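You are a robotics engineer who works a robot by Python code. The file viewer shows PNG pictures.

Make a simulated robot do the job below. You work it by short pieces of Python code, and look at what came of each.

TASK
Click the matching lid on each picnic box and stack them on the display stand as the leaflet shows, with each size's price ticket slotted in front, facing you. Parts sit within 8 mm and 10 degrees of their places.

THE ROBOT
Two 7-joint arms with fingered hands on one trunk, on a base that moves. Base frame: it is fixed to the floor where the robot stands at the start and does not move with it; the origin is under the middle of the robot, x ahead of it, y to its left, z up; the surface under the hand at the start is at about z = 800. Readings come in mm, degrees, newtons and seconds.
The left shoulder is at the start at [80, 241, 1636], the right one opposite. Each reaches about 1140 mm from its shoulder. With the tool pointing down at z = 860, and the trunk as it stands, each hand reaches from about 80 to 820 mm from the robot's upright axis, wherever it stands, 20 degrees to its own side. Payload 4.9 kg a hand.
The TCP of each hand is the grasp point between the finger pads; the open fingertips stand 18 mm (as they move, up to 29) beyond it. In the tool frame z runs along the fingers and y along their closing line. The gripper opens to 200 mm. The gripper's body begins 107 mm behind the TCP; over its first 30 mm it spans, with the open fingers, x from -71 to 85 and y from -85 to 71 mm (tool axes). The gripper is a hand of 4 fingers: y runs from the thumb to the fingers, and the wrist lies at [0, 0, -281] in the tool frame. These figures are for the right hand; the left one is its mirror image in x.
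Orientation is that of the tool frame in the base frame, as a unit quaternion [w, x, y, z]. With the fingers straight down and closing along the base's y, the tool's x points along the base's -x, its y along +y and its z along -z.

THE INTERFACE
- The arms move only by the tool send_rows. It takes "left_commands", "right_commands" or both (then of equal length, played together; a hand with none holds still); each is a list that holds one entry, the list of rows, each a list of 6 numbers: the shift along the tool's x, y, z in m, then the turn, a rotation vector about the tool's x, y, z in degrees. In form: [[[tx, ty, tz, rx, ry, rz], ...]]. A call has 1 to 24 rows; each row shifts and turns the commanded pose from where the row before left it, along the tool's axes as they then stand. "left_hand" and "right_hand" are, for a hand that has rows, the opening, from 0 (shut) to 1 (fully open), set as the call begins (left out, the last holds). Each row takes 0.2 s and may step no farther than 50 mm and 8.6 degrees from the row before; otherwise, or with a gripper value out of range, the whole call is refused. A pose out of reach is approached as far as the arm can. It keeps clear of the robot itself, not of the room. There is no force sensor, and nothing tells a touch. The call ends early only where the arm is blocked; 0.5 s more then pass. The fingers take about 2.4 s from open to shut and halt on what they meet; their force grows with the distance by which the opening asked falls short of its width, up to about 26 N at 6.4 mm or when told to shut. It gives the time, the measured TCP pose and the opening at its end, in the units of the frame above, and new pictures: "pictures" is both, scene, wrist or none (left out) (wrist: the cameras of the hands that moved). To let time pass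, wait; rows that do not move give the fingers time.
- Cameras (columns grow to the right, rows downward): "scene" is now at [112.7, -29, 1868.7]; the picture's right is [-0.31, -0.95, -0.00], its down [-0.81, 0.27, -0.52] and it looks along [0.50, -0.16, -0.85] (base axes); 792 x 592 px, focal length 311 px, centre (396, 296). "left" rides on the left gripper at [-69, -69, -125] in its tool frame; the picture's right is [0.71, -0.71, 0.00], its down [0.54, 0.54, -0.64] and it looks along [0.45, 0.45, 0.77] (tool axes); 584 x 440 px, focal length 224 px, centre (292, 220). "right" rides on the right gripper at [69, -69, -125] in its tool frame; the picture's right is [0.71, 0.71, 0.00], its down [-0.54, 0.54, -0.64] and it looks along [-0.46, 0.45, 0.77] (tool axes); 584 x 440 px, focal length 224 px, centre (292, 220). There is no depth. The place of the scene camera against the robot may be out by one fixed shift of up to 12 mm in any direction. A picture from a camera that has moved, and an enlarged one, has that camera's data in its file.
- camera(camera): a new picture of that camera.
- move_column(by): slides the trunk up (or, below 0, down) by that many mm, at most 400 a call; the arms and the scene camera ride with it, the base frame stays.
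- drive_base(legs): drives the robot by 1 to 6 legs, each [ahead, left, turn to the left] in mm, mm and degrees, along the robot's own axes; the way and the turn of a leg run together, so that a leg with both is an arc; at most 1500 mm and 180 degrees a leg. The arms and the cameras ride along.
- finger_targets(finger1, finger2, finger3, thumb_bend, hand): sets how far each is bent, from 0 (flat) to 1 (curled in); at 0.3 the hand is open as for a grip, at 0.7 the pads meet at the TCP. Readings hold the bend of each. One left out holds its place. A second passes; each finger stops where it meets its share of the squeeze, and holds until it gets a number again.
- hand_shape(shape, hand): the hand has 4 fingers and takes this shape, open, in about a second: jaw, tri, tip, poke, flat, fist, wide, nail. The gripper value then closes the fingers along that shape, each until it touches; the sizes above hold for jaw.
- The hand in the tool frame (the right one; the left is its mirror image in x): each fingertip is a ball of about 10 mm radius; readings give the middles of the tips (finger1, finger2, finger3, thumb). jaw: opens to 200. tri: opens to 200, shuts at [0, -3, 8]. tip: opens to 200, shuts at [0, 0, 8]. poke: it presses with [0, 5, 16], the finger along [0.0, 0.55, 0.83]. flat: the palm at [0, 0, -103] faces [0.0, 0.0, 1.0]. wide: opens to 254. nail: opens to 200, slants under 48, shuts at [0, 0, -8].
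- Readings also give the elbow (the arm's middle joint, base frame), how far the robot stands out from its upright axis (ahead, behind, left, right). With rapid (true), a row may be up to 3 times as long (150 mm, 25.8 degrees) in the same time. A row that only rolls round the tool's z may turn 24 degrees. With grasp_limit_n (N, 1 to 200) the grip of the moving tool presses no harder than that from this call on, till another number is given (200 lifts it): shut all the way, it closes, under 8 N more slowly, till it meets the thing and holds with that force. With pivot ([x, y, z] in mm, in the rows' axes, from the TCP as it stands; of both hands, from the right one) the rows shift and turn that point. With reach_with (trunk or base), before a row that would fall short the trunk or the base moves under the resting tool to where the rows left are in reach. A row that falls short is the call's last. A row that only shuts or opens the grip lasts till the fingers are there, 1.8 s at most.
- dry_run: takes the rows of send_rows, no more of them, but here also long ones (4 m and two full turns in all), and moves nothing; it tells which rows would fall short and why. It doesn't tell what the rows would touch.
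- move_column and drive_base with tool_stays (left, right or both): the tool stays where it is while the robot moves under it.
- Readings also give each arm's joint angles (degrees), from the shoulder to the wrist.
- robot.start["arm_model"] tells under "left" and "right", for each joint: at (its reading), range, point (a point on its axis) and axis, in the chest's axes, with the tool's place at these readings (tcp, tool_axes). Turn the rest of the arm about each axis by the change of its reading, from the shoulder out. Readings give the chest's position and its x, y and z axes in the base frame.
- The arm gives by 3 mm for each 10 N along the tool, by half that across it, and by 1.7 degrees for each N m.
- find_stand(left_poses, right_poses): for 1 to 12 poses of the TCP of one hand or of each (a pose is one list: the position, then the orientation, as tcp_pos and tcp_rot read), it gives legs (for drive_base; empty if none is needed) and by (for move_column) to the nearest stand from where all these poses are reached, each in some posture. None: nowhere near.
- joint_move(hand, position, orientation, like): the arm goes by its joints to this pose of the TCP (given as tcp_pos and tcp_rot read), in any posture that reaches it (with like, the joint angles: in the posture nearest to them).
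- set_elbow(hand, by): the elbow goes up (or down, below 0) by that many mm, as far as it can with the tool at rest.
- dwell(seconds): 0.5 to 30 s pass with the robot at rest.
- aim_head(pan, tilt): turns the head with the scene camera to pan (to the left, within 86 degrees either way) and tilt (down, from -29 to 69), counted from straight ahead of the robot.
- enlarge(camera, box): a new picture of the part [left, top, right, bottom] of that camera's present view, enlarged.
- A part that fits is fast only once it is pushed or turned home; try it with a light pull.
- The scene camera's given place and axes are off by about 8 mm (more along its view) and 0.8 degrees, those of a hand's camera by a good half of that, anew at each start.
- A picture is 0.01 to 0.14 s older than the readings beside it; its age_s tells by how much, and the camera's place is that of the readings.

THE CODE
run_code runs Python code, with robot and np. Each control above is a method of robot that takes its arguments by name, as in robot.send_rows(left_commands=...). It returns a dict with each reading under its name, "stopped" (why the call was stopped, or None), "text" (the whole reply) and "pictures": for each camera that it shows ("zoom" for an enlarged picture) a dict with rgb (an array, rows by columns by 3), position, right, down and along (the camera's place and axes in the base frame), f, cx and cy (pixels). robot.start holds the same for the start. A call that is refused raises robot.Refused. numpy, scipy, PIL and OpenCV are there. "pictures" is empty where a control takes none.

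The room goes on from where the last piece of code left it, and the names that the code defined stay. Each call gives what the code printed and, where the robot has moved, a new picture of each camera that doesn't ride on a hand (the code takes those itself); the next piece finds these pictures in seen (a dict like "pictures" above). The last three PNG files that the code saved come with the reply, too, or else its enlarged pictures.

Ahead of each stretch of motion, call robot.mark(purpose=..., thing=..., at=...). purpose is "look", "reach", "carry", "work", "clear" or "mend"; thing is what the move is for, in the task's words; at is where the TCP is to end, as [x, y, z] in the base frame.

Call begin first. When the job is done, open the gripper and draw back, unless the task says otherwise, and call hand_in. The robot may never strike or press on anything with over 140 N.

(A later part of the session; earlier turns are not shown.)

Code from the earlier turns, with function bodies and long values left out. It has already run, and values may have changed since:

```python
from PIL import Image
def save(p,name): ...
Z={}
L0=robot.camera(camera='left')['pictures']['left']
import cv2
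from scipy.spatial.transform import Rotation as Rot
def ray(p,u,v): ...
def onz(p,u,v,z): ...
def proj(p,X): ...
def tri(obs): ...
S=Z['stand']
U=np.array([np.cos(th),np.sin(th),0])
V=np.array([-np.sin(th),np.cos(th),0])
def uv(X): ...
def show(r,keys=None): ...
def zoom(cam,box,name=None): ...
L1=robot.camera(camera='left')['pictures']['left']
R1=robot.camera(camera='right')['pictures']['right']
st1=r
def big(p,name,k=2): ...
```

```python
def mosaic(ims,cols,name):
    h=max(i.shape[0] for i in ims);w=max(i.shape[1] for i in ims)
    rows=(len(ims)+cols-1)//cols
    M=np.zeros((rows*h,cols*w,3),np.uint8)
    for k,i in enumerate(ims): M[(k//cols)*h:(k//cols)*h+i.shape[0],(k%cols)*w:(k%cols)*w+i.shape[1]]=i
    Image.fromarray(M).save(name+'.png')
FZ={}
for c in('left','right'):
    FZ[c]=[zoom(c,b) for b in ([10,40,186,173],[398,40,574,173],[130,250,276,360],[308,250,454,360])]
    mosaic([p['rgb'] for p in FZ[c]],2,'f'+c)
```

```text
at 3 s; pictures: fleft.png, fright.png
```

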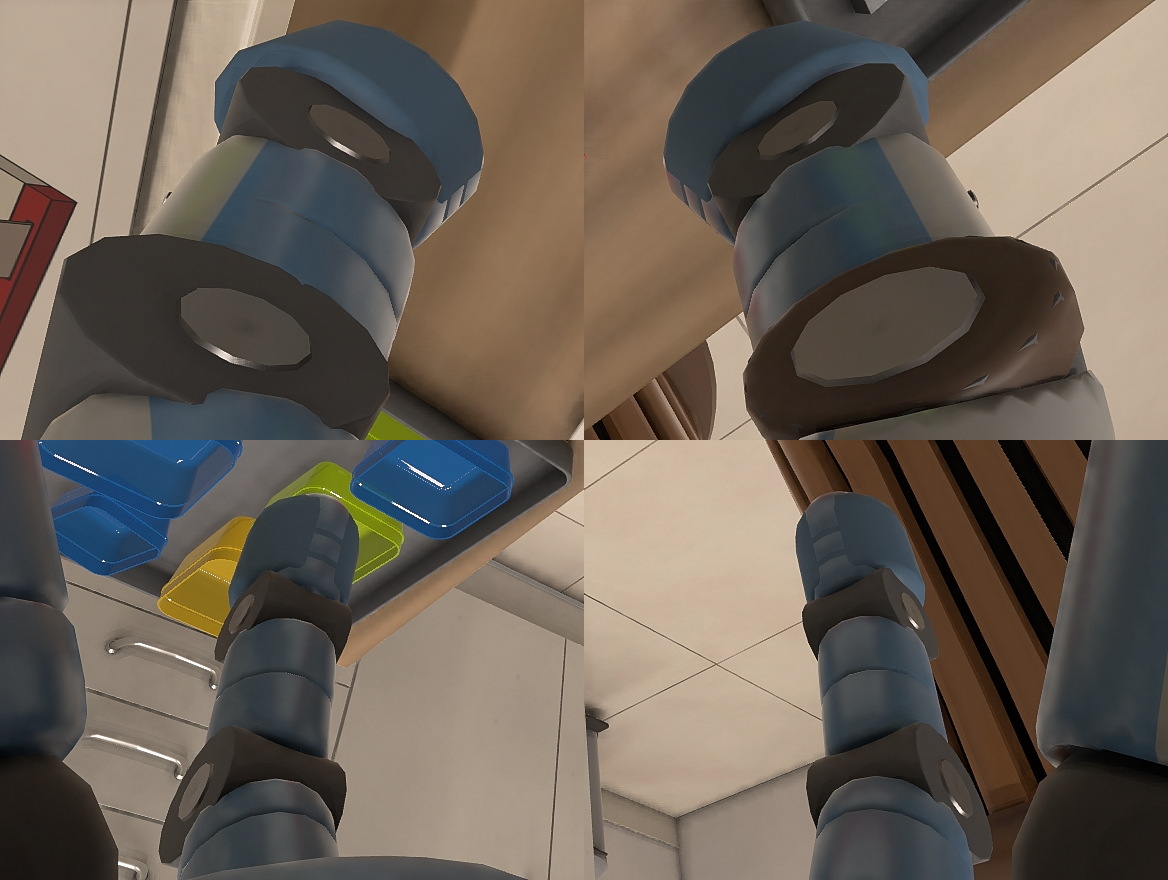

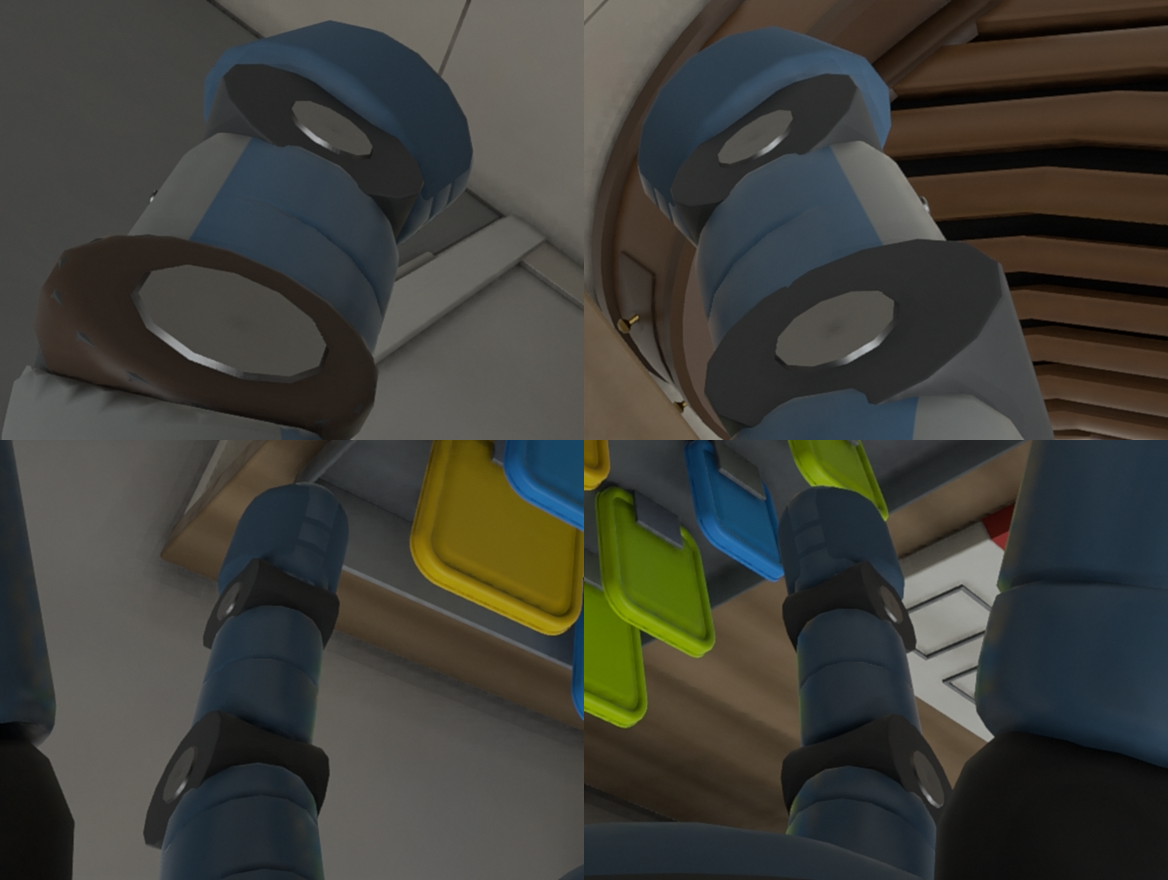

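```python
from scipy.optimize import least_squares
def q2R(q): return Rot.from_quat([q[1],q[2],q[3],q[0]]).as_matrix()
def R2q(R): q=Rot.from_matrix(R).as_quat(); return [float(q[3]),float(q[0]),float(q[1]),float(q[2])]
def camR(p):
    M=np.c_[p['right'],p['down'],p['along']]; u_,_,vt=np.linalg.svd(M); return u_@vt
def corr(p,c):
    M=camR(p); M2=M@Rot.from_rotvec(np.radians(c[3:6])).as_matrix()
    q=dict(p); q['position']=np.array(p['position'])+M@c[:3]; q['right'],q['down'],q['along']=M2.T; return q
def intool(p,st,h):
    R=q2R(st[h+'_tcp_rot']);t=np.array(st[h+'_tcp_pos']); q=dict(p)
    q['position']=R.T@(np.array(p['position'])-t)
    for k in('right','down','along'): q[k]=R.T@np.array(p[k])
    return q
for h,p in(('left',L1),('right',R1)):
    q=intool(p,st1,h); print(h,np.round(q['position'],2),[np.round(q[k],4).tolist() for k in('right','down','along')])
pins={'left':[((-1,0),(349,131),(244,325)),((0,-1),(214,129),(299,324)),((0,1),(240,173),(196,349)),((1,0),(330,170),(372,346))],
      'right':[((0,-1),(332,127),(236,321)),((1,0),(171,136),(251,326)),((-1,0),(228,165),(178,335)),((0,1),(307,163),(345,339))]}
FT={h:[intool(p,st1,h) for p in FZ[h]] for h in FZ}
# stand observations: name -> list of (cam, picture, u, v)
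OB=[]
def add(cam,p,**k):
    for n,(u,v) in k.items(): OB.append((n,cam,p,u,v))
add('scene',S,br=(638,122),fr=(683,346),sbl=(500,171),sbr=(601,165),sfr=(616,248),sfl=(512,255),mbl=(311,174),mbr=(439,166),mfr=(453,271),lbr=(259,168),lfr=(269,296),wr=(673,297))
add('scene',Z['st1'],br=(564,94),fr=(653,331),wr=(633,279),sbl=(439,180),sbr=(537,151),sfr=(568,239),sfl=(468,269),mbl=(248,225),mfl=(280,341),mfr=(410,301),lfr=(227,372))
add('left',Z['L1a'],fr=(489,263),wr=(445,197),sbr=(235,47),sbl=(118,198),sfl=(222,314),sfr=(339,188),mbr=(46,257),mfr=(175,389))
add('left',Z['L1b'],bl=(74,279),wl=(246,390),fl=(285,415),mbr=(329,17),mbl=(237,138),mfl=(346,231),mfr=(440,131),lbr=(193,170),lbl=(112,279),lfl=(236,362),lfr=(323,273))
add('left',L0,fl=(423/2,49/2))
add('right',Z['r'],br=(369,382),fr=(476,333),wr=(454,343),sbr=(402,392),sfr=(443,374),sfl=(467,400),sbl=(427,418))
# ticket holder corners
add('scene',Z['lids'],hbl=(233,482),hfl=(238,503),hfr=(612,465),hbr=(602,446))
add('scene',Z['ld1'],hbl=(266,500),hfl=(277,520),hfr=(602,406))
add('right',Z['r'],hfr=(251,18),hbr=(234,38),hfl=(459,264))
add('right',Z['R1b'],hfr=(163,82),hbr=(132,111),hfl=(451,359))
add('left',L1,hbl=(951/2,66/2),hfl=(966/2,89/2))
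names=sorted({o[0] for o in OB})
def standpts(x):
    x0,y0,yaw,z0,W,Db,Df,Dw,vs,vm,vl,hs,hm,hl=x
    P=dict(br=(Db,-W,0),bl=(Db,W,0),fr=(-Df,-W,0),fl=(-Df,W,0),wr=(-Dw,-W,0),wl=(-Dw,W,0))
    for n,v,hh in(('s',vs,hs),('m',vm,hm),('l',vl,hl)):
        P[n+'bl']=(hh,v+hh,2);P[n+'br']=(hh,v-hh,2);P[n+'fl']=(-hh,v+hh,2);P[n+'fr']=(-hh,v-hh,2)
    R=Rot.from_euler('z',yaw,degrees=True).as_matrix()
    return {k:R@np.array(v)+[x0,y0,z0] for k,v in P.items()}
def holdpts(x):
    x0,y0,yaw,z0,W,D=x;R=Rot.from_euler('z',yaw,degrees=True).as_matrix()
    return {k:R@np.array(v)+[x0,y0,z0] for k,v in dict(hbl=(D,W,0),hbr=(D,-W,0),hfl=(-D,W,0),hfr=(-D,-W,0)).items()}
def unpack(x): return dict(scene=x[0:6],left=x[6:12],right=x[12:18]),x[18:24].reshape(2,3),x[24:38],x[38:44]
def pinres(C,pn):
    out=[]
    for h in pins:
        for p,(d,a,b) in zip(FT[h],pins[h]):
            d=np.array([*d,0.]);s=np.array([-d[1],d[0],0]); s=s*np.sign(s@p['position'])
            for k,(o,(rr,zz,w)) in enumerate(zip((a,b),pn)):
                X=d*rr+s*w+[0,0,zz]; q=corr(p,C[h]); dist=(X-q['position'])@q['along']
                sg=0.4 if not(k==1 and d[1]==-1) else 2
                out+=list((proj(q,X)[0]-o)*dist/p['f']/sg)
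    return out
def res(x,verbose=False):
    C,pn,sx,hx=unpack(x);P=standpts(sx);P.update(holdpts(hx));out=[]
    for n,cam,p,u,v in OB:
        q=corr(p,C[cam]);e=(proj(q,P[n])[0]-(u,v))*((P[n]-q['position'])@q['along'])/p['f']
        if verbose: print(n,cam,e,end='; ')
        out+=list(e/(1.0 if p['f']>500 else 2))
    out+=pinres(C,pn)
    out+=list(C['scene']/[7,7,10,.5,.5,.5])+list(C['left']/[3,3,4,.3,.3,.3])+list(C['right']/[3,3,4,.3,.3,.3])
    return np.array(out)
x0=np.r_[np.zeros(18),110,-15,12,105,-45,13,815,-240,-13.4,805,175,60,105,70,-115,0,120,32,40,48,590,-620,-13.4,805,125,10]
sol=least_squares(res,x0,loss='soft_l1');C,pn,sx,hx=unpack(sol.x)
np.set_printoptions(precision=2)
print(C,pn,sx,hx,sep='\n');res(sol.x,True);print();print(np.array(pinres(C,pn)))
print('sd',np.sqrt(np.diag(np.linalg.inv(sol.jac.T@sol.jac))))
```

```text
left [ -71.2  -69.3 -125.5] [[0.7093, -0.705, 0.0026], [0.5415, 0.5423, -0.6425], [0.4515, 0.457, 0.7663]]
right [  68.7  -67.3 -125.4] [[0.7066, 0.7076, -0.0009], [-0.5428, 0.5413, -0.6422], [-0.4538, 0.4542, 0.7666]]
{'scene': array([ 9.68, -0.39,  5.09, -0.17,  0.65, -1.  ]), 'left': array([2.13, 2.63, 3.81, 0.14, 0.44, 0.12]), 'right': array([ 2.87,  0.41, -0.04, -0.18,  0.33, -0.14])}
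[[104.71 -22.53   9.98]
 [ 91.41 -60.96  10.8 ]]
[ 793.31 -251.76  -11.87  820.95  178.63   65.01  103.33   67.98 -117.23   -7.62  112.65   31.92   39.91   47.88]
[ 581.22 -636.1   -10.46  816.74  134.74    9.14]
br scene [-0.03 -0.49]; fr scene [-0.23  0.3 ]; sbl scene [-0.29  0.4 ]; sbr scene [-0.43 -0.31]; sfr scene [-0.11  0.5 ]; sfl scene [0.27 0.86]; mbl scene [0.08 0.29]; mbr scene [-0.5 -0.3]; mfr scene [-0.37  0.55]; lbr scene [-0.43 -0.14]; lfr scene [-0.43  0.4 ]; wr scene [-0.17 -0.25]; br scene [ 0.82 -0.27]; fr scene [ 0.37 -0.53]; wr scene [ 0.61 -0.85]; sbl scene [-0.43 -0.5 ]; sbr scene [-0.11 -0.93]; sfr scene [ 0.45 -0.27]; sfl scene [-0.1  0.6]; mbl scene [ 0.23 -0.56]; mfl scene [-0.33  0.52]; mfr scene [ 0.43 -0.12]; lfr scene [ 0.61 -0.43]; fr left [0.12 0.57]; wr left [0.33 0.39]; sbr left [-0.08  0.29]; sbl left [ 0.43 -0.81]; sfl left [ 0.17 -0.64]; sfr left [-0.67  0.32]; mbr left [ 0.03 -0.03]; mfr left [-0.02 -0.33]; bl left [0.49 0.19]; wl left [0.13 0.11]; fl left [-0.09  0.15]; mbr left [-0.4   0.18]; mbl left [-0.13 -0.37]; mfl left [ 0.17 -0.58]; mfr left [-0.05  0.12]; lbr left [-0.16  0.02]; lbl left [-0.1  -0.13]; lfl left [ 0.62 -0.06]; lfr left [-0.17 -0.  ]; fl left [-1.4  -1.85]; br right [-0.02  5.05]; fr right [4.88 8.65]; wr right [0.87 9.35]; sbr right [ 0.39 -2.68]; sfr right [-0.31  0.16]; sfl right [ 1.38 -2.93]; sbl right [ 2.74 -8.56]; hbl scene [-0.56 -0.39]; hfl scene [0.35 0.77]; hfr scene [0.13 0.96]; hbr scene [ 0.82 -1.16]; hbl scene [0.22 0.26]; hfl scene [-0.36  1.92]; hfr scene [-0.07 -0.02]; hfr right [0.94 2.67]; hbr right [0.75 0.25]; hfl right [1.95 3.31]; hfr right [-0.61  0.51]; hbr right [ 0.38 -0.43]; hfl right [-1.58  0.26]; hbl left [ 2.9  -1.22]; hfl left [-0.18 -0.88]; 
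[ 0.06 -0.37  0.81 -0.27 -1.27  0.11  0.28 -0.09  0.14  0.31 -0.26  0.52 -0.38  0.25  0.34  0.06 -0.09  0.58 -0.39  0.02  0.95 -0.41  0.36  0.01 -1.   -0.66
  0.26  0.74 -0.3   0.12 -0.53 -1.55]
sd [5.42 4.62 3.23 0.22 0.25 0.13 0.58 2.04 2.45 0.17 0.17 0.1  0.59 2.02 2.44 0.16 0.18 0.11 1.29 3.03 0.3  1.22 2.92 0.31 0.89 1.43 0.13 3.2  0.66 0.73 0.65
 0.65 0.66 0.59 0.68 0.24 0.26 0.37 0.83 1.11 0.21 3.18 0.44 0.42]
at 3 s; pictures: none, as the robot has not moved
```

```python
def overlay(p,cam,lines=(),pts=(),box=None,k=2,col=(255,0,255),gain=1.0):
    q=corr(p,C[cam]) if cam else p
    im=p['rgb']; H,W=im.shape[:2]
    if box is None: box=(0,0,W,H)
    x0,y0,x1,y1=[int(v) for v in box]
    im=cv2.resize(np.clip(im[y0:y1,x0:x1]*gain,0,255).astype(np.uint8),None,fx=k,fy=k,interpolation=cv2.INTER_CUBIC).copy()
    for L in lines:
        uvp=(proj(q,np.array(L))-[x0,y0])*k-0.5
        cv2.polylines(im,[np.round(uvp*16).astype(np.int32)],False,col,1,cv2.LINE_AA,4)
    for X in pts:
        uvp=(proj(q,X)[0]-[x0,y0])*k-0.5
        cv2.circle(im,tuple(int(v) for v in np.round(uvp*16)),40,col,1,cv2.LINE_AA,4)
    return im
def standlines():
    P=standpts(sx); return [[P[k] for k in('br','bl','fl','fr','br')],[P['wr'],P['wl']]]+[[P[n+k] for k in('bl','br','fr','fl','bl')] for n in 'sml']
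Image.fromarray(overlay(Z['r'],'right',standlines(),box=(350,310,584,440),k=4,gain=1.4)).save('o.png')
```

```text
at 3 s; pictures: o.png
```

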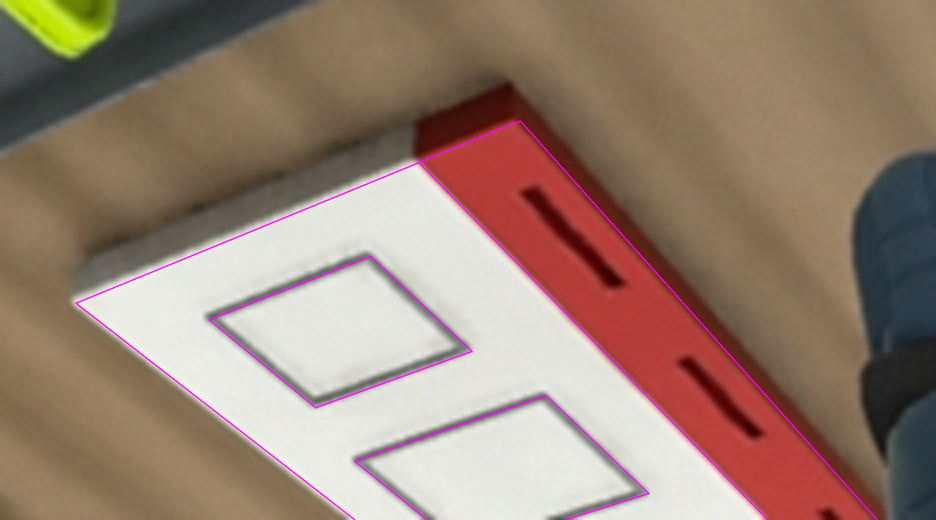

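```python
OB=[o for o in OB if not(o[2] is Z['r'] and o[0][0]!='h')]
add('right',Z['r'],br=(368,385),wr=(454.2,349.3),fr=(479,339.3),sbr=(401.5,389.3),sfr=(442.3,373),sfl=(467.8,397),sbl=(428.8,411.5),mbr=(438.5,424.8),mfr=(486,408.3),mfl=(512,432.8))
sol=least_squares(res,sol.x,loss='soft_l1');C,pn,sx,hx=unpack(sol.x)
print(C,pn,sx,hx,sep='\n');res(sol.x,True);print()
def setframe():
    global O,RT,U,V
    O=np.array([sx[0],sx[1],0.]);RT=Rot.from_euler('z',sx[2],degrees=True).as_matrix();U,V=RT[:,0],RT[:,1]
setframe()
def W(u,v,z): return O+RT@np.array([u,v,z],float)
def Tb(X): return RT.T@(np.array(X)-O)
def bp(p,cam,u,v,z): return Tb(onz(corr(p,C[cam]),u,v,z))
def tr3(*obs):
    X,e=tri([(corr(p,C[c]),u,v) for p,c,u,v in obs]);return Tb(X),e
print('table corner',tr3((Z['ld1'],'scene',714,502),(R1,'right',710/2,152/2)))
print('stand foot',tr3((S,'scene',681,358),(Z['r'],'right',350+511/4,310+83/4),(Z['st1'],'scene',652,339)))
print('ticket M top right front',tr3((Z['ld1'],'scene',591,389),(Z['lids'],'scene',603,437),(Z['R1b'],'right',184,141),(Z['r'],'right',250,54)))
print('ticket S top left front',tr3((Z['ld1'],'scene',293,491),(Z['lids'],'scene',266,470),(Z['R1b'],'right',449,389)))
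print('robot',Tb([216.7,-103.5,0]))
```

```text
{'scene': array([ 9.15, -0.53,  5.18, -0.18,  0.67, -1.02]), 'left': array([2.19, 2.56, 3.51, 0.12, 0.42, 0.12]), 'right': array([ 2.9 ,  0.16, -0.32, -0.27,  0.32, -0.14])}
[[104.9  -22.57  10.04]
 [ 91.62 -61.03  10.87]]
[ 793.42 -251.68  -11.87  820.87  178.72   65.23  103.35   67.97 -117.43   -7.75  112.64   31.93   39.93   47.93]
[ 581.28 -636.05  -10.46  817.12  134.74    9.12]
br scene [-0.1 -0.6]; fr scene [-0.26  0.39]; sbl scene [-0.23  0.43]; sbr scene [-0.34 -0.26]; sfr scene [-0.02  0.57]; sfl scene [0.33 0.92]; mbl scene [0.08 0.29]; mbr scene [-0.48 -0.27]; mfr scene [-0.35  0.6 ]; lbr scene [-0.48 -0.17]; lfr scene [-0.46  0.46]; wr scene [-0.21 -0.19]; br scene [ 0.7  -0.44]; fr scene [ 0.34 -0.47]; wr scene [ 0.56 -0.83]; sbl scene [-0.4  -0.53]; sbr scene [-0.04 -0.96]; sfr scene [ 0.53 -0.26]; sfl scene [-0.06  0.61]; mbl scene [ 0.19 -0.59]; mfl scene [-0.35  0.52]; mfr scene [ 0.43 -0.11]; lfr scene [ 0.54 -0.38]; fr left [-0.02  0.6 ]; wr left [0.19 0.42]; sbr left [-0.09  0.27]; sbl left [ 0.44 -0.82]; sfl left [ 0.18 -0.67]; sfr left [-0.67  0.28]; mbr left [ 0.05 -0.01]; mfr left [-0.01 -0.36]; bl left [0.38 0.12]; wl left [0.12 0.08]; fl left [-0.09  0.11]; mbr left [-0.38  0.19]; mbl left [-0.07 -0.38]; mfl left [ 0.21 -0.63]; mfr left [-0.05  0.09]; lbr left [-0.13  0.01]; lbl left [-0.05 -0.13]; lfl left [ 0.69 -0.06]; lfr left [-0.1  -0.02]; fl left [-1.44 -1.56]; hbl scene [-0.56 -0.45]; hfl scene [0.35 0.68]; hfr scene [0.12 0.92]; hbr scene [ 0.82 -1.17]; hbl scene [0.2  0.23]; hfl scene [-0.4   1.86]; hfr scene [-0.08 -0.07]; hfr right [0.85 2.65]; hbr right [0.69 0.21]; hfl right [1.97 3.18]; hfr right [-0.56  0.5 ]; hbr right [ 0.44 -0.47]; hfl right [-1.56  0.12]; hbl left [ 2.97 -1.05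]; hfl left [-0.12 -0.74]; br right [1.19 0.34]; wr right [0.55 1.04]; fr right [1.25 0.54]; sbr right [0.98 0.04]; sfr right [0.49 0.63]; sfl right [0.18 0.26]; sbl right [ 0.12 -0.36]; mbr right [ 0.25 -0.2 ]; mfr right [ 0.69 -0.11]; mfl right [ 0.16 -0.16]; 
table corner (array([-224.43, -608.01,  793.63]), [0.2, 0.2])
stand foot (array([-102.42, -179.16,  806.14]), [0.8, 0.7, 1.0])
ticket M top right front (array([-128.65, -539.58,  845.5 ]), [0.4, 2.1, 0.7, 2.2])
ticket S top left front (array([-133.46, -298.68,  847.31]), [1.2, 0.9, 1.2])
robot [-594.87   26.41    0.  ]
at 3 s; pictures: none, as the robot has not moved
```

```python
from scipy.ndimage import map_coordinates, gaussian_filter
from scipy.spatial import ConvexHull
HUE=dict(y=47,g=73,b=206)
def cls(p,c):
    key='m'+c
    if key not in p:
        hsv=cv2.cvtColor(gaussian_filter(p['rgb'].astype(np.float32)/255,(0.6,0.6,0)),cv2.COLOR_RGB2HSV)
        s0=0.55 if c!='b' else 0.6
        p[key]=np.exp(-((hsv[...,0]-HUE[c])/14)**4)*np.clip((hsv[...,1]-s0+0.1)/0.2,0,1)
    return p[key]
def rsq(a,rc,n=7):
    P=[]
    for k,(sx_,sy_) in enumerate([(1,1),(-1,1),(-1,-1),(1,-1)]):
        for t in np.linspace(0,np.pi/2,n)+k*np.pi/2: P.append([sx_*(a-rc)+rc*np.cos(t),sy_*(a-rc)+rc*np.sin(t)])
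    return np.array(P)
def rings(rs): return np.vstack([np.c_[rsq(a,rc),np.full(28,z)] for a,rc,z in rs])
def sil_samples(q,X,step=5):
    uvp=proj(q,X);hv=ConvexHull(uvp).vertices;out=[]
    for i,j in zip(hv,np.roll(hv,-1)):
        d=uvp[j]-uvp[i];Ln=np.linalg.norm(d)
        if Ln<0.5: continue
        n=np.array([d[1],-d[0]])/Ln;k=max(1,int(Ln/step))
        for t in (np.arange(k)+.5)/k: out.append((i,j,t,n,uvp[i]+t*d))
    return out
def find_edges(p,q,X,c,rng,step=5):
    m=cls(p,c);H,Wd=m.shape;ss=np.arange(-rng,rng+.01,0.5);out=[]
    if 'gf' not in p: p['gf']=gaussian_filter(p['rgb'].astype(np.float32),(0.7,0.7,0))
    for i,j,t,n,x in sil_samples(q,X,step):
        if not(3<x[0]<Wd-3 and 3<x[1]<H-3): continue
        pts=x+ss[:,None]*n-0.5
        pr=map_coordinates(m,[pts[:,1],pts[:,0]],order=1,mode='nearest')
        cr=np.where((pr[:-1]>=0.5)&(pr[1:]<0.5))[0]
        cr=[k for k in cr if pr[k+1:k+9].mean()<0.35 and pr[max(0,k-6):k+1].mean()>0.5]
        if not cr: continue
        k=min(cr,key=lambda k:abs(ss[k]))
        col=np.stack([map_coordinates(p['gf'][...,ch],[pts[:,1],pts[:,0]],order=1,mode='nearest') for ch in range(3)],1)
        g=np.linalg.norm(np.diff(col,axis=0),axis=1);lo,hi=max(0,k-4),min(len(g),k+4);w=g[lo:hi]**3
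        s=((ss[lo:hi]+.25)*w).sum()/(w.sum()+1e-9)
        out.append((i,j,t,n,x+s*n))
    return out
def fit(model,x0,views,sig,rngs=(8,4,2.5,1.5),verbose=False):
    # model(x)-> list of (colour, world points); views: list of (pic,cam); rngs in mm
    x=np.array(x0,float);x0=x.copy();sig=np.array(sig,float);Q=[(p,corr(p,C[c]) if c else p) for p,c in views]
    for rg in rngs:
        E=[]
        for oi,(c,X) in enumerate(model(x)):
            for p,q in Q:
                dist=(X.mean(0)-q['position'])@q['along']
                if dist<30 or ((X-q['position'])@q['along']).min()<10: continue
                mmpx=dist/q['f'];e=find_edges(p,q,X,c,max(3,rg/mmpx),step=max(3,3/mmpx))
                if len(e)>3: E.append((oi,q,mmpx,*[np.array(v) for v in zip(*e)]))
        def f(x):
            M=model(x);out=[]
            for oi,q,mmpx,i,j,t,n,e in E:
                uvp=proj(q,M[oi][1]);out.append((((uvp[i]*(1-t[:,None])+uvp[j]*t[:,None])-e)*n).sum(1)*mmpx)
            return np.concatenate(out+[(x-x0)/sig*0.7])
        s=least_squares(f,x,loss='cauchy',f_scale=max(0.4,rg/5));x=s.x
    rr=f(x)[:-len(x)]
    return x,(len(rr),round(float(np.median(np.abs(rr))),2) if len(rr) else None)
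def hull_lines(p,cam,Xs):
    q=corr(p,C[cam]);out=[]
    for X in Xs:
        hv=ConvexHull(proj(q,X)).vertices;out.append(X[np.r_[hv,hv[0]]])
    return out
def lidpts(a,rc,t): return rings([(a-1.5,rc-1.5,t/2),(a,rc,t/2-2),(a,rc,-t/2)])
def lid_rack(x,a,rc,t):
    u,v,z,yaw,lean=x
    R=RT@Rot.from_euler('zy',[0,0]).as_matrix()@Rot.from_euler('z',yaw,degrees=True).as_matrix()@Rot.from_euler('y',-90+lean,degrees=True).as_matrix()
    return lidpts(a,rc,t)@R.T+W(u,v,z)
for n,(u,v) in dict(gS=(310,410),bS=(276,341),gM=(245,277),gL=(213,216),bL=(185,157),yS=(486,350),yM=(448,285),bM=(414,222),yL=(380,166)).items(): print(n,bp(Z['ld1'],'scene',u,v,809))
for n,(u,v) in dict(yL=(218,458),gM=(355,416),bS=(215,331),gS=(222,204),yS=(353,128),bL=(352,265),gL=(463,97),yM=(473,234)).items(): print(n,bp(Z['tr1c'],'scene',u,v,845))
print(bp(Z['L1c'],'left',414,331,845))
```

```text
gS [ -63.15 -346.19  809.  ]
bS [  -0.17 -344.42  809.  ]
gM [  61.1 -343.1  809. ]
gL [ 123.02 -339.87  809.  ]
bL [ 185.01 -338.94  809.  ]
yS [ -59.92 -496.43  809.  ]
yM [   2.46 -493.94  809.  ]
bM [  65.23 -493.61  809.  ]
yL [ 124.7  -490.29  809.  ]
yL [-126.28  490.17  845.  ]
gM [-128.41  388.94  845.  ]
bS [-23.41 490.85 845.  ]
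gS [ 88.1  483.59 845.  ]
yS [125.12 373.48 845.  ]
bL [ -2.7  382.84 845.  ]
gL [124.74 278.34 845.  ]
yM [ -7.98 284.7  845.  ]
[-144.84  289.4   845.  ]
at 3 s; pictures: none, as the robot has not moved
```

```python
lid0=dict(gS=(-55,-346),bS=(8,-344),gM=(69,-343),gL=(131,-340),bL=(193,-339),yS=(-52,-496),yM=(10,-494),bM=(73,-493),yL=(133,-490))
LA=dict(S=34,M=42,L=50)
lviews=[(Z['ld1'],'scene'),(Z['ld1b'],'scene'),(Z['lids'],'scene'),(Z['r'],'right'),(Z['R1a'],'right')]
LID={}
for n,(u,v) in lid0.items():
    a=LA[n[1]]
    m=lambda x:[(n[0],lid_rack(x[:5],x[5],x[6],x[7]))]
    x,e=fit(m,[u,v,809+a,1.4,0,a,14,10],lviews,[10,10,10,3,3,3,3,2]);LID[n]=x;print(n,x,e)
def boxpts(a,rc,h,ab): return rings([(a,rc,0),(a,rc,-8),(ab,max(3,rc-(a-ab)),-h)])
def box_at(x,a,rc,h,ab): return boxpts(a,rc,h,ab)@(RT@Rot.from_euler('z',x[3],degrees=True).as_matrix()).T+W(*x[:3])
box0=dict(yL=(-126,490,0),gM=(-128,389,0),bS=(-23,491,-15),gS=(88,484,5),yS=(125,373,0),bL=(-3,383,0),gL=(125,278,0),yM=(-8,285,0),bM=(-145,289,0))
bviews=[(Z['tr1'],'scene'),(Z['tr1b'],'scene'),(Z['tr'],'scene'),(Z['L1c'],'left'),(L0,'left')]
BOX={}
for n,(u,v,yw) in box0.items():
    a=LA[n[1]]-2
    m=lambda x:[(n[0],box_at(x[:4],*x[4:]))]
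    x,e=fit(m,[u,v,845,yw,a,13,35,a-4],bviews,[10,10,10,10,3,3,6,3]);BOX[n]=x;print(n,x,e)
ims=[overlay(p,c,hull_lines(p,c,[lid_rack(x[:5],*x[5:]) for x in LID.values()]),k=1) for p,c in lviews[:1]+lviews[2:]]
mosaic(ims,2,'o1')
ims=[overlay(p,c,hull_lines(p,c,[box_at(x[:4],*x[4:]) for x in BOX.values()]),k=1) for p,c in [(Z['tr1c'],'scene')]+bviews[2:]]
mosaic(ims,2,'o2')
```

```text
gS [ -55.93 -343.6   841.92    1.47    0.06   34.56   13.82    7.92] (221, 0.3)
bS [   5.95 -342.11  841.43    1.35    0.33   34.45   14.04    7.76] (261, 0.31)
gM [  67.52 -340.19  849.16    1.39    0.01   42.26   16.31    8.53] (270, 0.18)
gL [ 129.02 -338.53  857.46    1.78    0.38   50.85   20.46    7.19] (341, 0.24)
bL [ 191.37 -336.99  856.55    1.65   -0.35   50.44   20.36    8.36] (304, 0.2)
yS [ -52.02 -493.15  841.84    1.35    0.31   35.38   15.91    6.68] (245, 0.3)
yM [   9.66 -491.59  849.51    1.26    0.28   43.44   17.94    6.44] (302, 0.16)
bM [  71.56 -489.79  848.9     1.4    -0.2    42.21   16.03    8.61] (276, 0.19)
yL [ 133.19 -488.06  856.56    1.44   -0.16   50.34   19.57    8.86] (285, 0.15)
yL [-125.66  486.09  850.21   -3.72   47.48   17.21   44.27   37.93] (300, 0.26)
gM [-129.16  390.68  842.34   -5.54   39.41   13.54   34.09   33.38] (248, 0.29)
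bS [-17.43 496.41 838.07 -20.06  30.06  10.76  30.89  22.09] (225, 0.27)
gS [ 90.95 486.58 839.34   2.69  31.82  11.84  30.62  24.68] (209, 0.19)
yS [128.46 375.67 839.6   -3.26  31.83  12.08  31.17  24.37] (164, 0.2)
bL [  0.82 384.32 846.78  -1.84  46.69  15.82  49.06  34.07] (328, 0.16)
gL [121.94 278.54 854.53  -4.25  44.8   12.5   45.54  39.17] (185, 0.2)
yM [ -4.62 285.91 842.6   -0.39  39.27  13.37  34.51  33.48] (317, 0.2)
bM [-148.02  294.74  842.49   -3.36   39.54   13.71   36.35   30.8 ] (168, 0.08)
at 3 s; pictures: o1.png, o2.png
```

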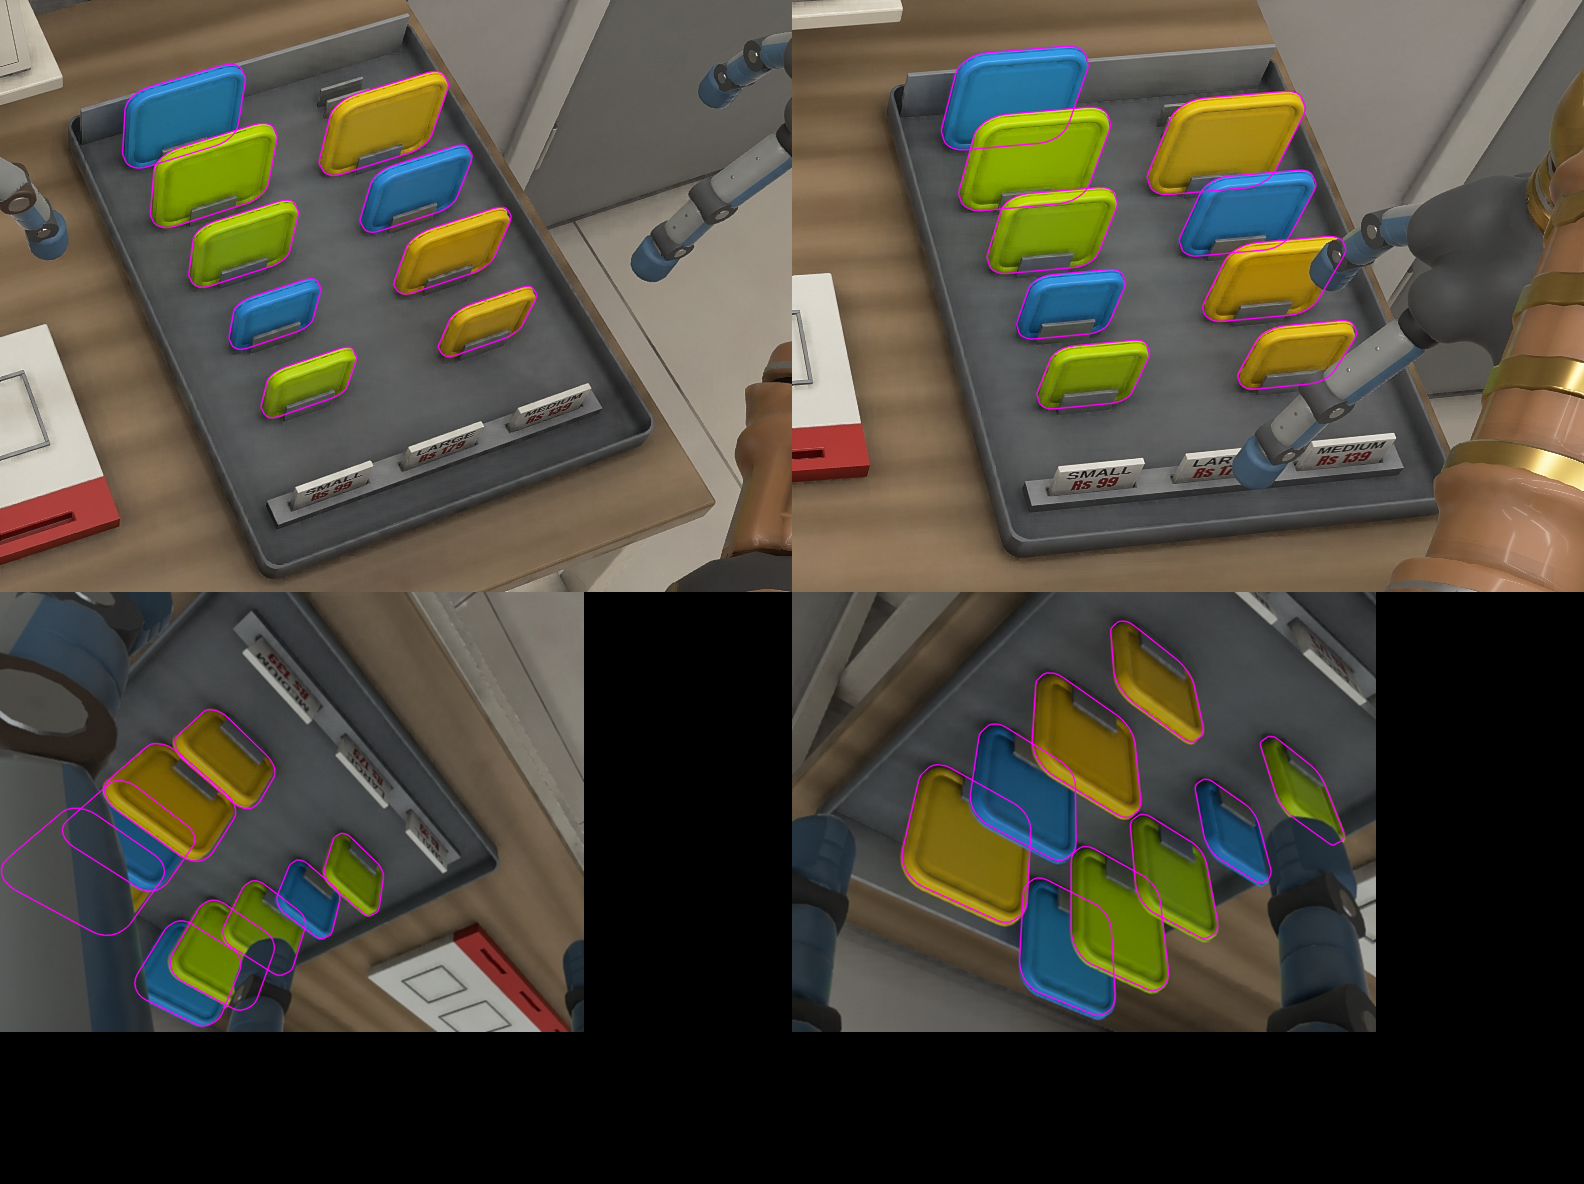

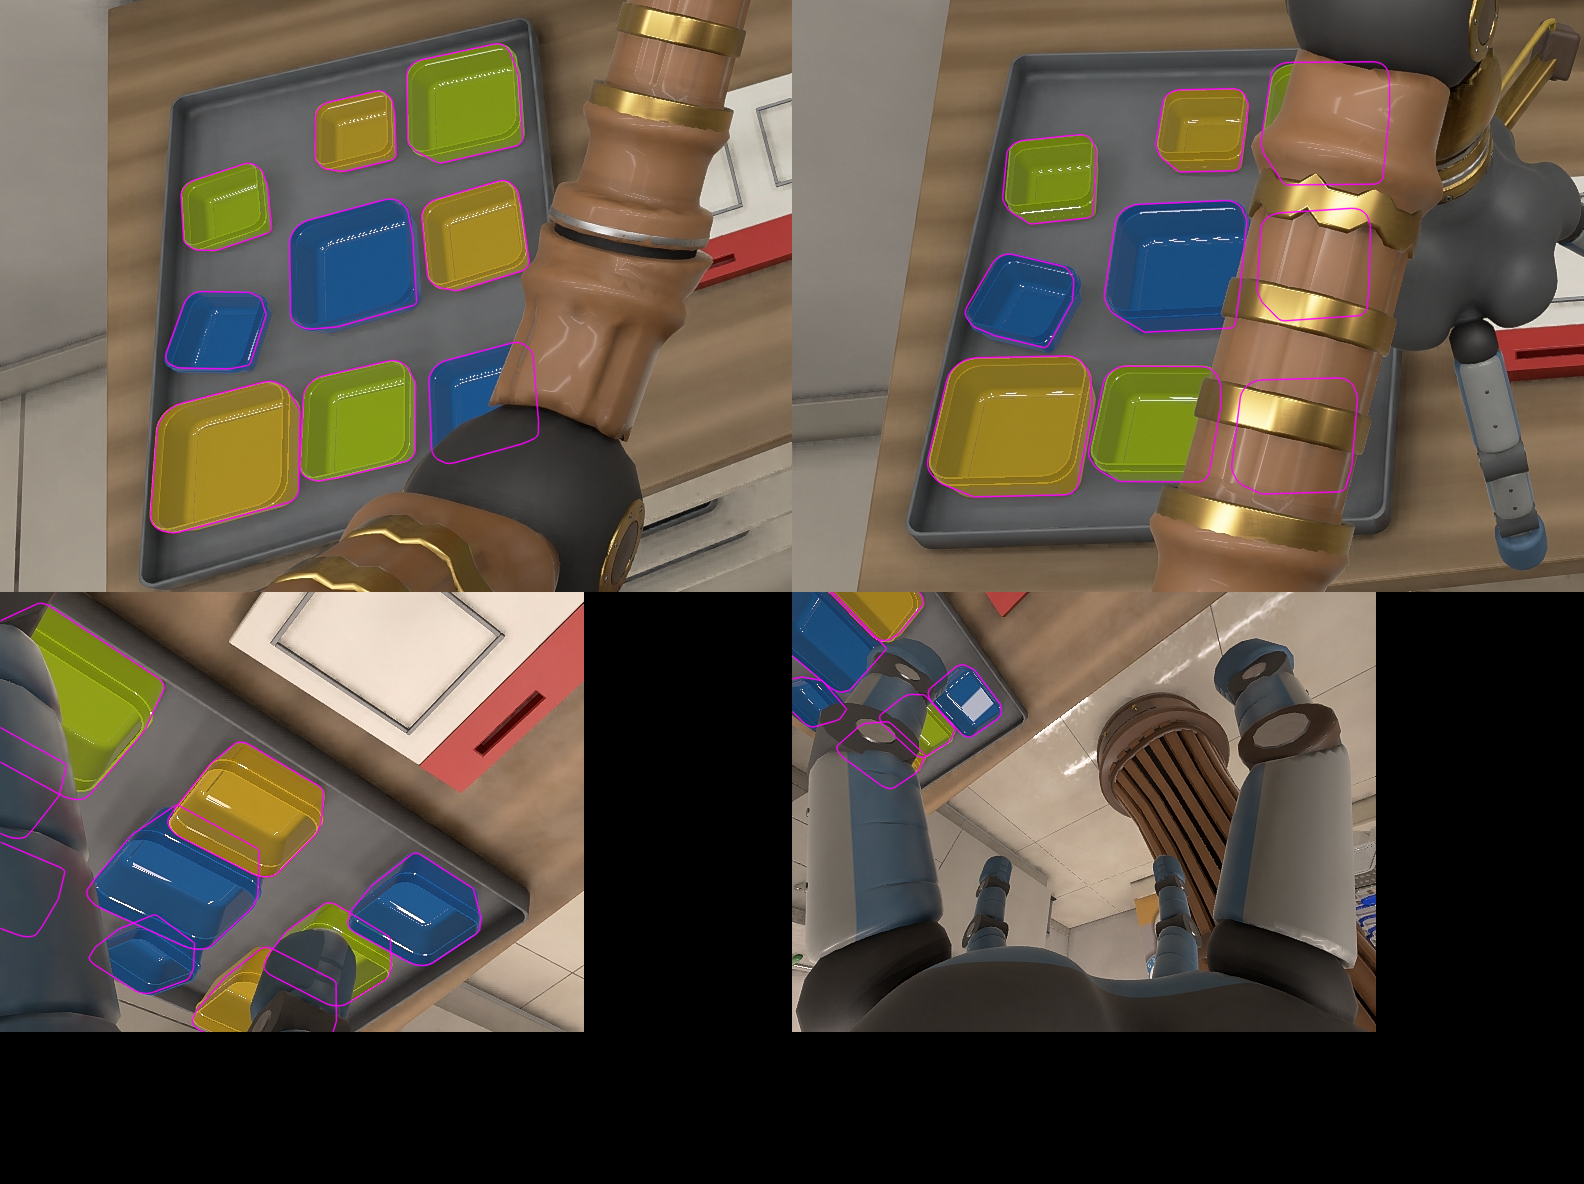

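```python
AM=robot.start['arm_model']
cur=st1
def fk(h,q,st=None):
    st=st or cur; m=AM[h];R=np.eye(3);t=np.zeros(3);pts=[]
    for p,a,d in zip(m['point'],m['axis'],np.radians(np.array(q)-m['at'])):
        p=np.array(p);a=np.array(a)/np.linalg.norm(a);pts.append(R@p+t)
        Ri=Rot.from_rotvec(a*d).as_matrix();t=R@(p-Ri@p)+t;R=R@Ri
    Rc=np.array(st['chest axes']).T;pc=np.array(st['chest position'])
    return Rc@(R@np.array(m['tcp'])+t)+pc,Rc@R@np.array(m['tool_axes']).T,[Rc@p+pc for p in pts]
def ik(h,p,R,q0,st=None,w=0.02):
    lo,hi=np.array(AM[h]['range']).T;q0=np.clip(q0,lo+.1,hi-.1)
    def f(q):
        a,b,_=fk(h,q,st);return np.r_[a-p,np.degrees(Rot.from_matrix(b@R.T).as_rotvec())*5,(q-q0)*w]
    s=least_squares(f,q0,bounds=(lo,hi));return s.x,np.linalg.norm(s.fun[:6])
for h in('left','right'):
    a,b,pts=fk(h,cur[h+'_joint angles']);print(h,a,cur[h+'_tcp_pos'],Tb(a),'shoulder',Tb(pts[1]),np.linalg.norm(pts[3]-pts[1]),np.linalg.norm(pts[5]-pts[3]))
D0=np.diag([-1.,1,-1])
def Rz(a): return Rot.from_euler('z',a,degrees=True).as_matrix()
def Rx(a): return Rot.from_euler('x',a,degrees=True).as_matrix()
def Ry(a): return Rot.from_euler('y',a,degrees=True).as_matrix()
def down(yaw): return RT@Rz(yaw)@D0
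def chain(h,poses,st=None):
    q=np.array((st or cur)[h+'_joint angles']);p0,R0_,_=fk(h,q,st)
    for n,p,R in poses:
        rv=Rot.from_matrix(R@R0_.T).as_rotvec();me=0
        for s in np.linspace(0,1,7)[1:]:
            q,e=ik(h,p0+(p-p0)*s,Rot.from_rotvec(rv*s).as_matrix()@R0_,q,st);me=max(me,e)
        print(h,n,np.round(q),round(e,1),round(me,1),'elbow',np.round(Tb(fk(h,q,st)[2][3])));p0,R0_=p,R
H=np.array([-20,-150,1010.])
chain('left',[('bS',W(-17,496,840),down(-110)),('S',W(0,-117,860),down(-90)),('yL',W(-126,486,850),down(-90)),('yLup',W(-126,486,960),down(-90)),('yS',W(128,376,840),down(-90)),('Lhigh',W(0,112,1020),down(-90)),('H',W(*H),RT@Rx(-45)@Rz(-135)@D0),('S',W(0,-117,1000),down(-135))])
chain('right',[('yL',W(133,-488,900),down(-90)),('yLup',W(133,-488,1020),down(-90)),('H',W(*(H+[0,-30,30])),RT@Rx(45)@Rz(-180)@D0),('bLup',W(191,-337,1020),down(-90)),('bL',W(191,-337,900),down(-90)),('gS',W(-56,-343,870),down(-90))])
```

```text
left [ 775.02 -290.92 1080.07] [776.6, -294.8, 1077.6] [  -9.94  -42.18 1080.07] shoulder [-503.33  264.96 1635.92] 449.18039083710784 414.8781661303282
right [ 536.7  -850.05 1031.98] [538.4, -853.9, 1028.2] [-128.18 -638.37 1031.98] shoulder [-517.54 -216.72 1635.67] 449.0771527580945 414.8474055928922
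left bS [ 18.  12.  12.  72.  -2. -84. -47.] 0.0 0.0 elbow [-378.  310. 1207.]
left S [-30.  26.  -9.  54.   4. -80.  40.] 0.0 0.0 elbow [-309.  136. 1252.]
left yL [  6.  -2.  25.  90.   1. -88. -29.] 0.0 0.0 elbow [-484.  284. 1188.]
left yLup [   6.   -2.   25.  105.    1. -103.  -29.] 0.0 0.0 elbow [-485.  284. 1188.]
left yS [  3.  30.  19.  47.  -9. -75. -15.] 0.0 0.0 elbow [-249.  282. 1266.]
left Lhigh [ -24.   11.   10.   99.   -2. -109.   15.] 0.0 0.0 elbow [-389.  219. 1204.]
left H [-29.  10.   7.  87.  40. -79. -24.] 0.0 0.0 elbow [-401.  211. 1202.]
left S [ -33.   24.   -4.   77.    2. -101.   -7.] 0.0 0.0 elbow [-325.  138. 1244.]
right yL [ 20.  39.   3.  39.  -2. -77. -23.] 0.0 0.0 elbow [-229. -333. 1312.]
right yLup [ 19.  35.   3.  62.  -2. -97. -24.] 0.0 0.0 elbow [-247. -322. 1293.]
right H [  22.    9.   -6.   92.   47. -110.   86.] 0.0 0.0 elbow [-415. -257. 1200.]
right bLup [ 25.  41. -36.  58.  23. -93.   3.] 0.0 0.0 elbow [-223. -340. 1320.]
right bL [ 18.  45. -35.  31.  25. -72.  -2.] 0.0 0.0 elbow [-190. -309. 1343.]
right gS [ 46.   4. -35.  87.   2. -90. -13.] 0.0 0.0 elbow [-458. -248. 1192.]
at 3 s; pictures: none, as the robot has not moved
```

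```python
from scipy.spatial.transform import Slerp
CMD={h:(np.array(cur[h+'_tcp_pos'],float),q2R(cur[h+'_tcp_rot'])) for h in('left','right')}
LOG=[]
def meas(h): return np.array(cur[h+'_tcp_pos'],float),q2R(cur[h+'_tcp_rot'])
def dense(p0,R0_,wps,blend=40):
    P=[p0]+[np.array(w[0],float) for w in wps];Rs=[R0_]+[w[1] for w in wps]
    seg=[max(np.linalg.norm(P[i+1]-P[i]),np.degrees(Rot.from_matrix(Rs[i].T@Rs[i+1]).magnitude())*5.8,1e-3) for i in range(len(wps))]
    T=np.r_[0,np.cumsum(seg)];sl=Slerp(T,Rot.from_matrix(np.array(Rs)));P=np.array(P)
    lin=lambda t:np.array([np.interp(t,T,P[:,k]) for k in range(3)])
    def at(t):
        t=min(max(t,0),T[-1])
        for i in range(1,len(T)-1):
            b=min(blend,seg[i-1]*.45,seg[i]*.45)
            if abs(t-T[i])<b:
                s=(t-T[i]+b)/(2*b);A,B=lin(T[i]-b),lin(T[i]+b)
                ra=Rot.from_matrix(Rs[i].T@sl(T[i]-b).as_matrix()).as_rotvec();rb=Rot.from_matrix(Rs[i].T@sl(T[i]+b).as_matrix()).as_rotvec()
                return (1-s)**2*A+2*s*(1-s)*P[i]+s*s*B,Rs[i]@Rot.from_rotvec((1-s)**2*ra+s*s*rb).as_matrix()
        return lin(t),sl(t).as_matrix()
    return at,T[-1]
def mkrows(h,wps,v=48,v0=14,v1=10,acc=14,blend=40):
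    p,R=CMD[h];at,T=dense(p,R,wps,blend)
    for n in range(1,200):
        st=np.array([min(v,v0+acc*k,v1+acc*(n-1-k)) for k in range(n)],float)
        if st.sum()>=T: break
    rows=[];poses=[]
    for t in np.cumsum(st*T/st.sum()):
        p2,R2=at(t);rows.append([*(R.T@(p2-p)/1000),*np.degrees(Rot.from_matrix(R.T@R2).as_rotvec())]);p,R=p2,R2;poses.append((p,R))
    return rows,poses
def report(hs):
    for h in hs:
        p,R=meas(h);pc,Rc=CMD[h]
        print(h,'tcp',Tb(p).round(1),'meas-cmd',(RT.T@(p-pc)).round(1),(RT.T@np.degrees(Rot.from_matrix(R@Rc.T).as_rotvec())).round(1),'w',cur[h+'_grip_width'],'q',np.round(cur[h+'_joint angles']).astype(int).tolist())
def go(left=None,right=None,lg=None,rg=None,lo={},ro={},ldelay=0,rdelay=0,hold=0,**kw):
    global cur
    plan={}
    for h,w,o,d in(('left',left,lo,ldelay),('right',right,ro,rdelay)):
        if w is not None:
            rows,poses=mkrows(h,w,**o) if len(w) else ([],[]);plan[h]=([[0.]*6]*d+rows,[CMD[h]]*d+poses)
    n=max(len(v[0]) for v in plan.values())+hold
    for h,(rows,poses) in plan.items():
        last=poses[-1] if poses else CMD[h];k=n-len(rows);rows+=[[0.]*6]*k;poses+=[last]*k
    for i in range(0,n,24):
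        a={h+'_commands':[[[float(x) for x in r] for r in plan[h][0][i:i+24]]] for h in plan}
        if i==0:
            if lg is not None:a['left_hand']=float(lg)
            if rg is not None:a['right_hand']=float(rg)
        cur=robot.send_rows(**a,**kw);LOG.append((a,cur))
        for h in plan: CMD[h]=plan[h][1][min(i+24,n)-1]
        if cur['stopped']:
            print('STOPPED',cur['stopped']);print(cur['text']);report(plan);raise RuntimeError('stopped')
    print('rows',n,'t',cur['time_s']);report(plan)
def fing(h,**k):
    global cur
    cur=robot.finger_targets(hand=h,**{a:float(b) for a,b in k.items()});print(h,'bend',cur[h+'_bend'],'tips',cur[h+'_fingertips'],'w',cur[h+'_grip_width'],cur['stopped'])
def mark(purpose,thing,at): robot.mark(purpose=purpose,thing=thing,at=[round(float(x),1) for x in at])
def bend(r): return 0.3+(110-r)/250
def opening(r): return (2*r-20)/200
pl=W(-17,495,905);pr=W(6,-342,965)
mark('reach','small blue picnic box',pl)
go(left=[(W(-15,330,990),down(-80)),(pl,down(-110))],right=[(pr,down(-90))],lg=opening(48),rg=opening(82),lo=dict(blend=120))
show(cur,['fingertips','bend','chest','trunk','elbow'])
L2=robot.camera(camera='left')['pictures']['left'];R2=robot.camera(camera='right')['pictures']['right'];st2=cur
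for h,p in(('left',L2),('right',R2)):
    q=intool(p,cur,h); print(h,np.round(q['position'],2),[np.round(q[k],4).tolist() for k in('right','down','along')])
Image.fromarray(overlay(L2,'left',hull_lines(L2,'left',[box_at(x[:4],*x[4:]) for x in BOX.values()]),k=2)).save('l.png')
Image.fromarray(overlay(R2,'right',hull_lines(R2,'right',[lid_rack(x[:5],*x[5:]) for x in LID.values()]),k=2,gain=1.3)).save('r.png')
```

```text
rows 17 t 7.2
left tcp [-16.5 497.8 906. ] meas-cmd [0.5 2.8 1. ] [-0.2 -0.1 -0.1] w 75.2 q [19, 11, 10, 83, -2, -94, -48]
right tcp [   5.1 -341.   965.8] meas-cmd [-0.9  1.   0.8] [-0.3  0.1 -0.2] w 145.2 q [18, 10, -8, 92, 1, -102, -12]
left_bend : [0.55, 0.55, 0.55, 0.55]
left_fingertips : [[-47.6, -0.2, 8.3], [0.7, 46.6, 7.7], [46.7, -0.3, 8.1], [0.3, -47.9, 8.6]]
left_elbow : [474.4, 130.4, 1201.7]
right_bend : [0.41, 0.41, 0.41, 0.41]
right_fingertips : [[80.8, -0.6, 9.4], [0.1, 80.9, 9.2], [-80.4, 0.5, 9.2], [0.6, -81.9, 8.4]]
right_elbow : [347.8, -415.7, 1202.7]
trunk travel left (down, up) : [-654.0, 186.0]
chest position : [225.2, -104.3, 1635.2]
chest axes : [[0.9722, -0.2342, -0.0033], [0.2342, 0.9722, -0.0003], [0.0033, -0.0005, 1.0]]
left [ -69.83  -69.54 -125.82] [[0.7068, -0.7074, -0.0001], [0.5423, 0.5418, -0.6421], [0.4542, 0.4538, 0.7666]]
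right [  70.08  -68.62 -125.17] [[0.7052, 0.709, -0.0032], [-0.5448, 0.5391, -0.6422], [-0.4536, 0.4546, 0.7666]]
at 7 s; pictures: scene, l.png, r.png
```

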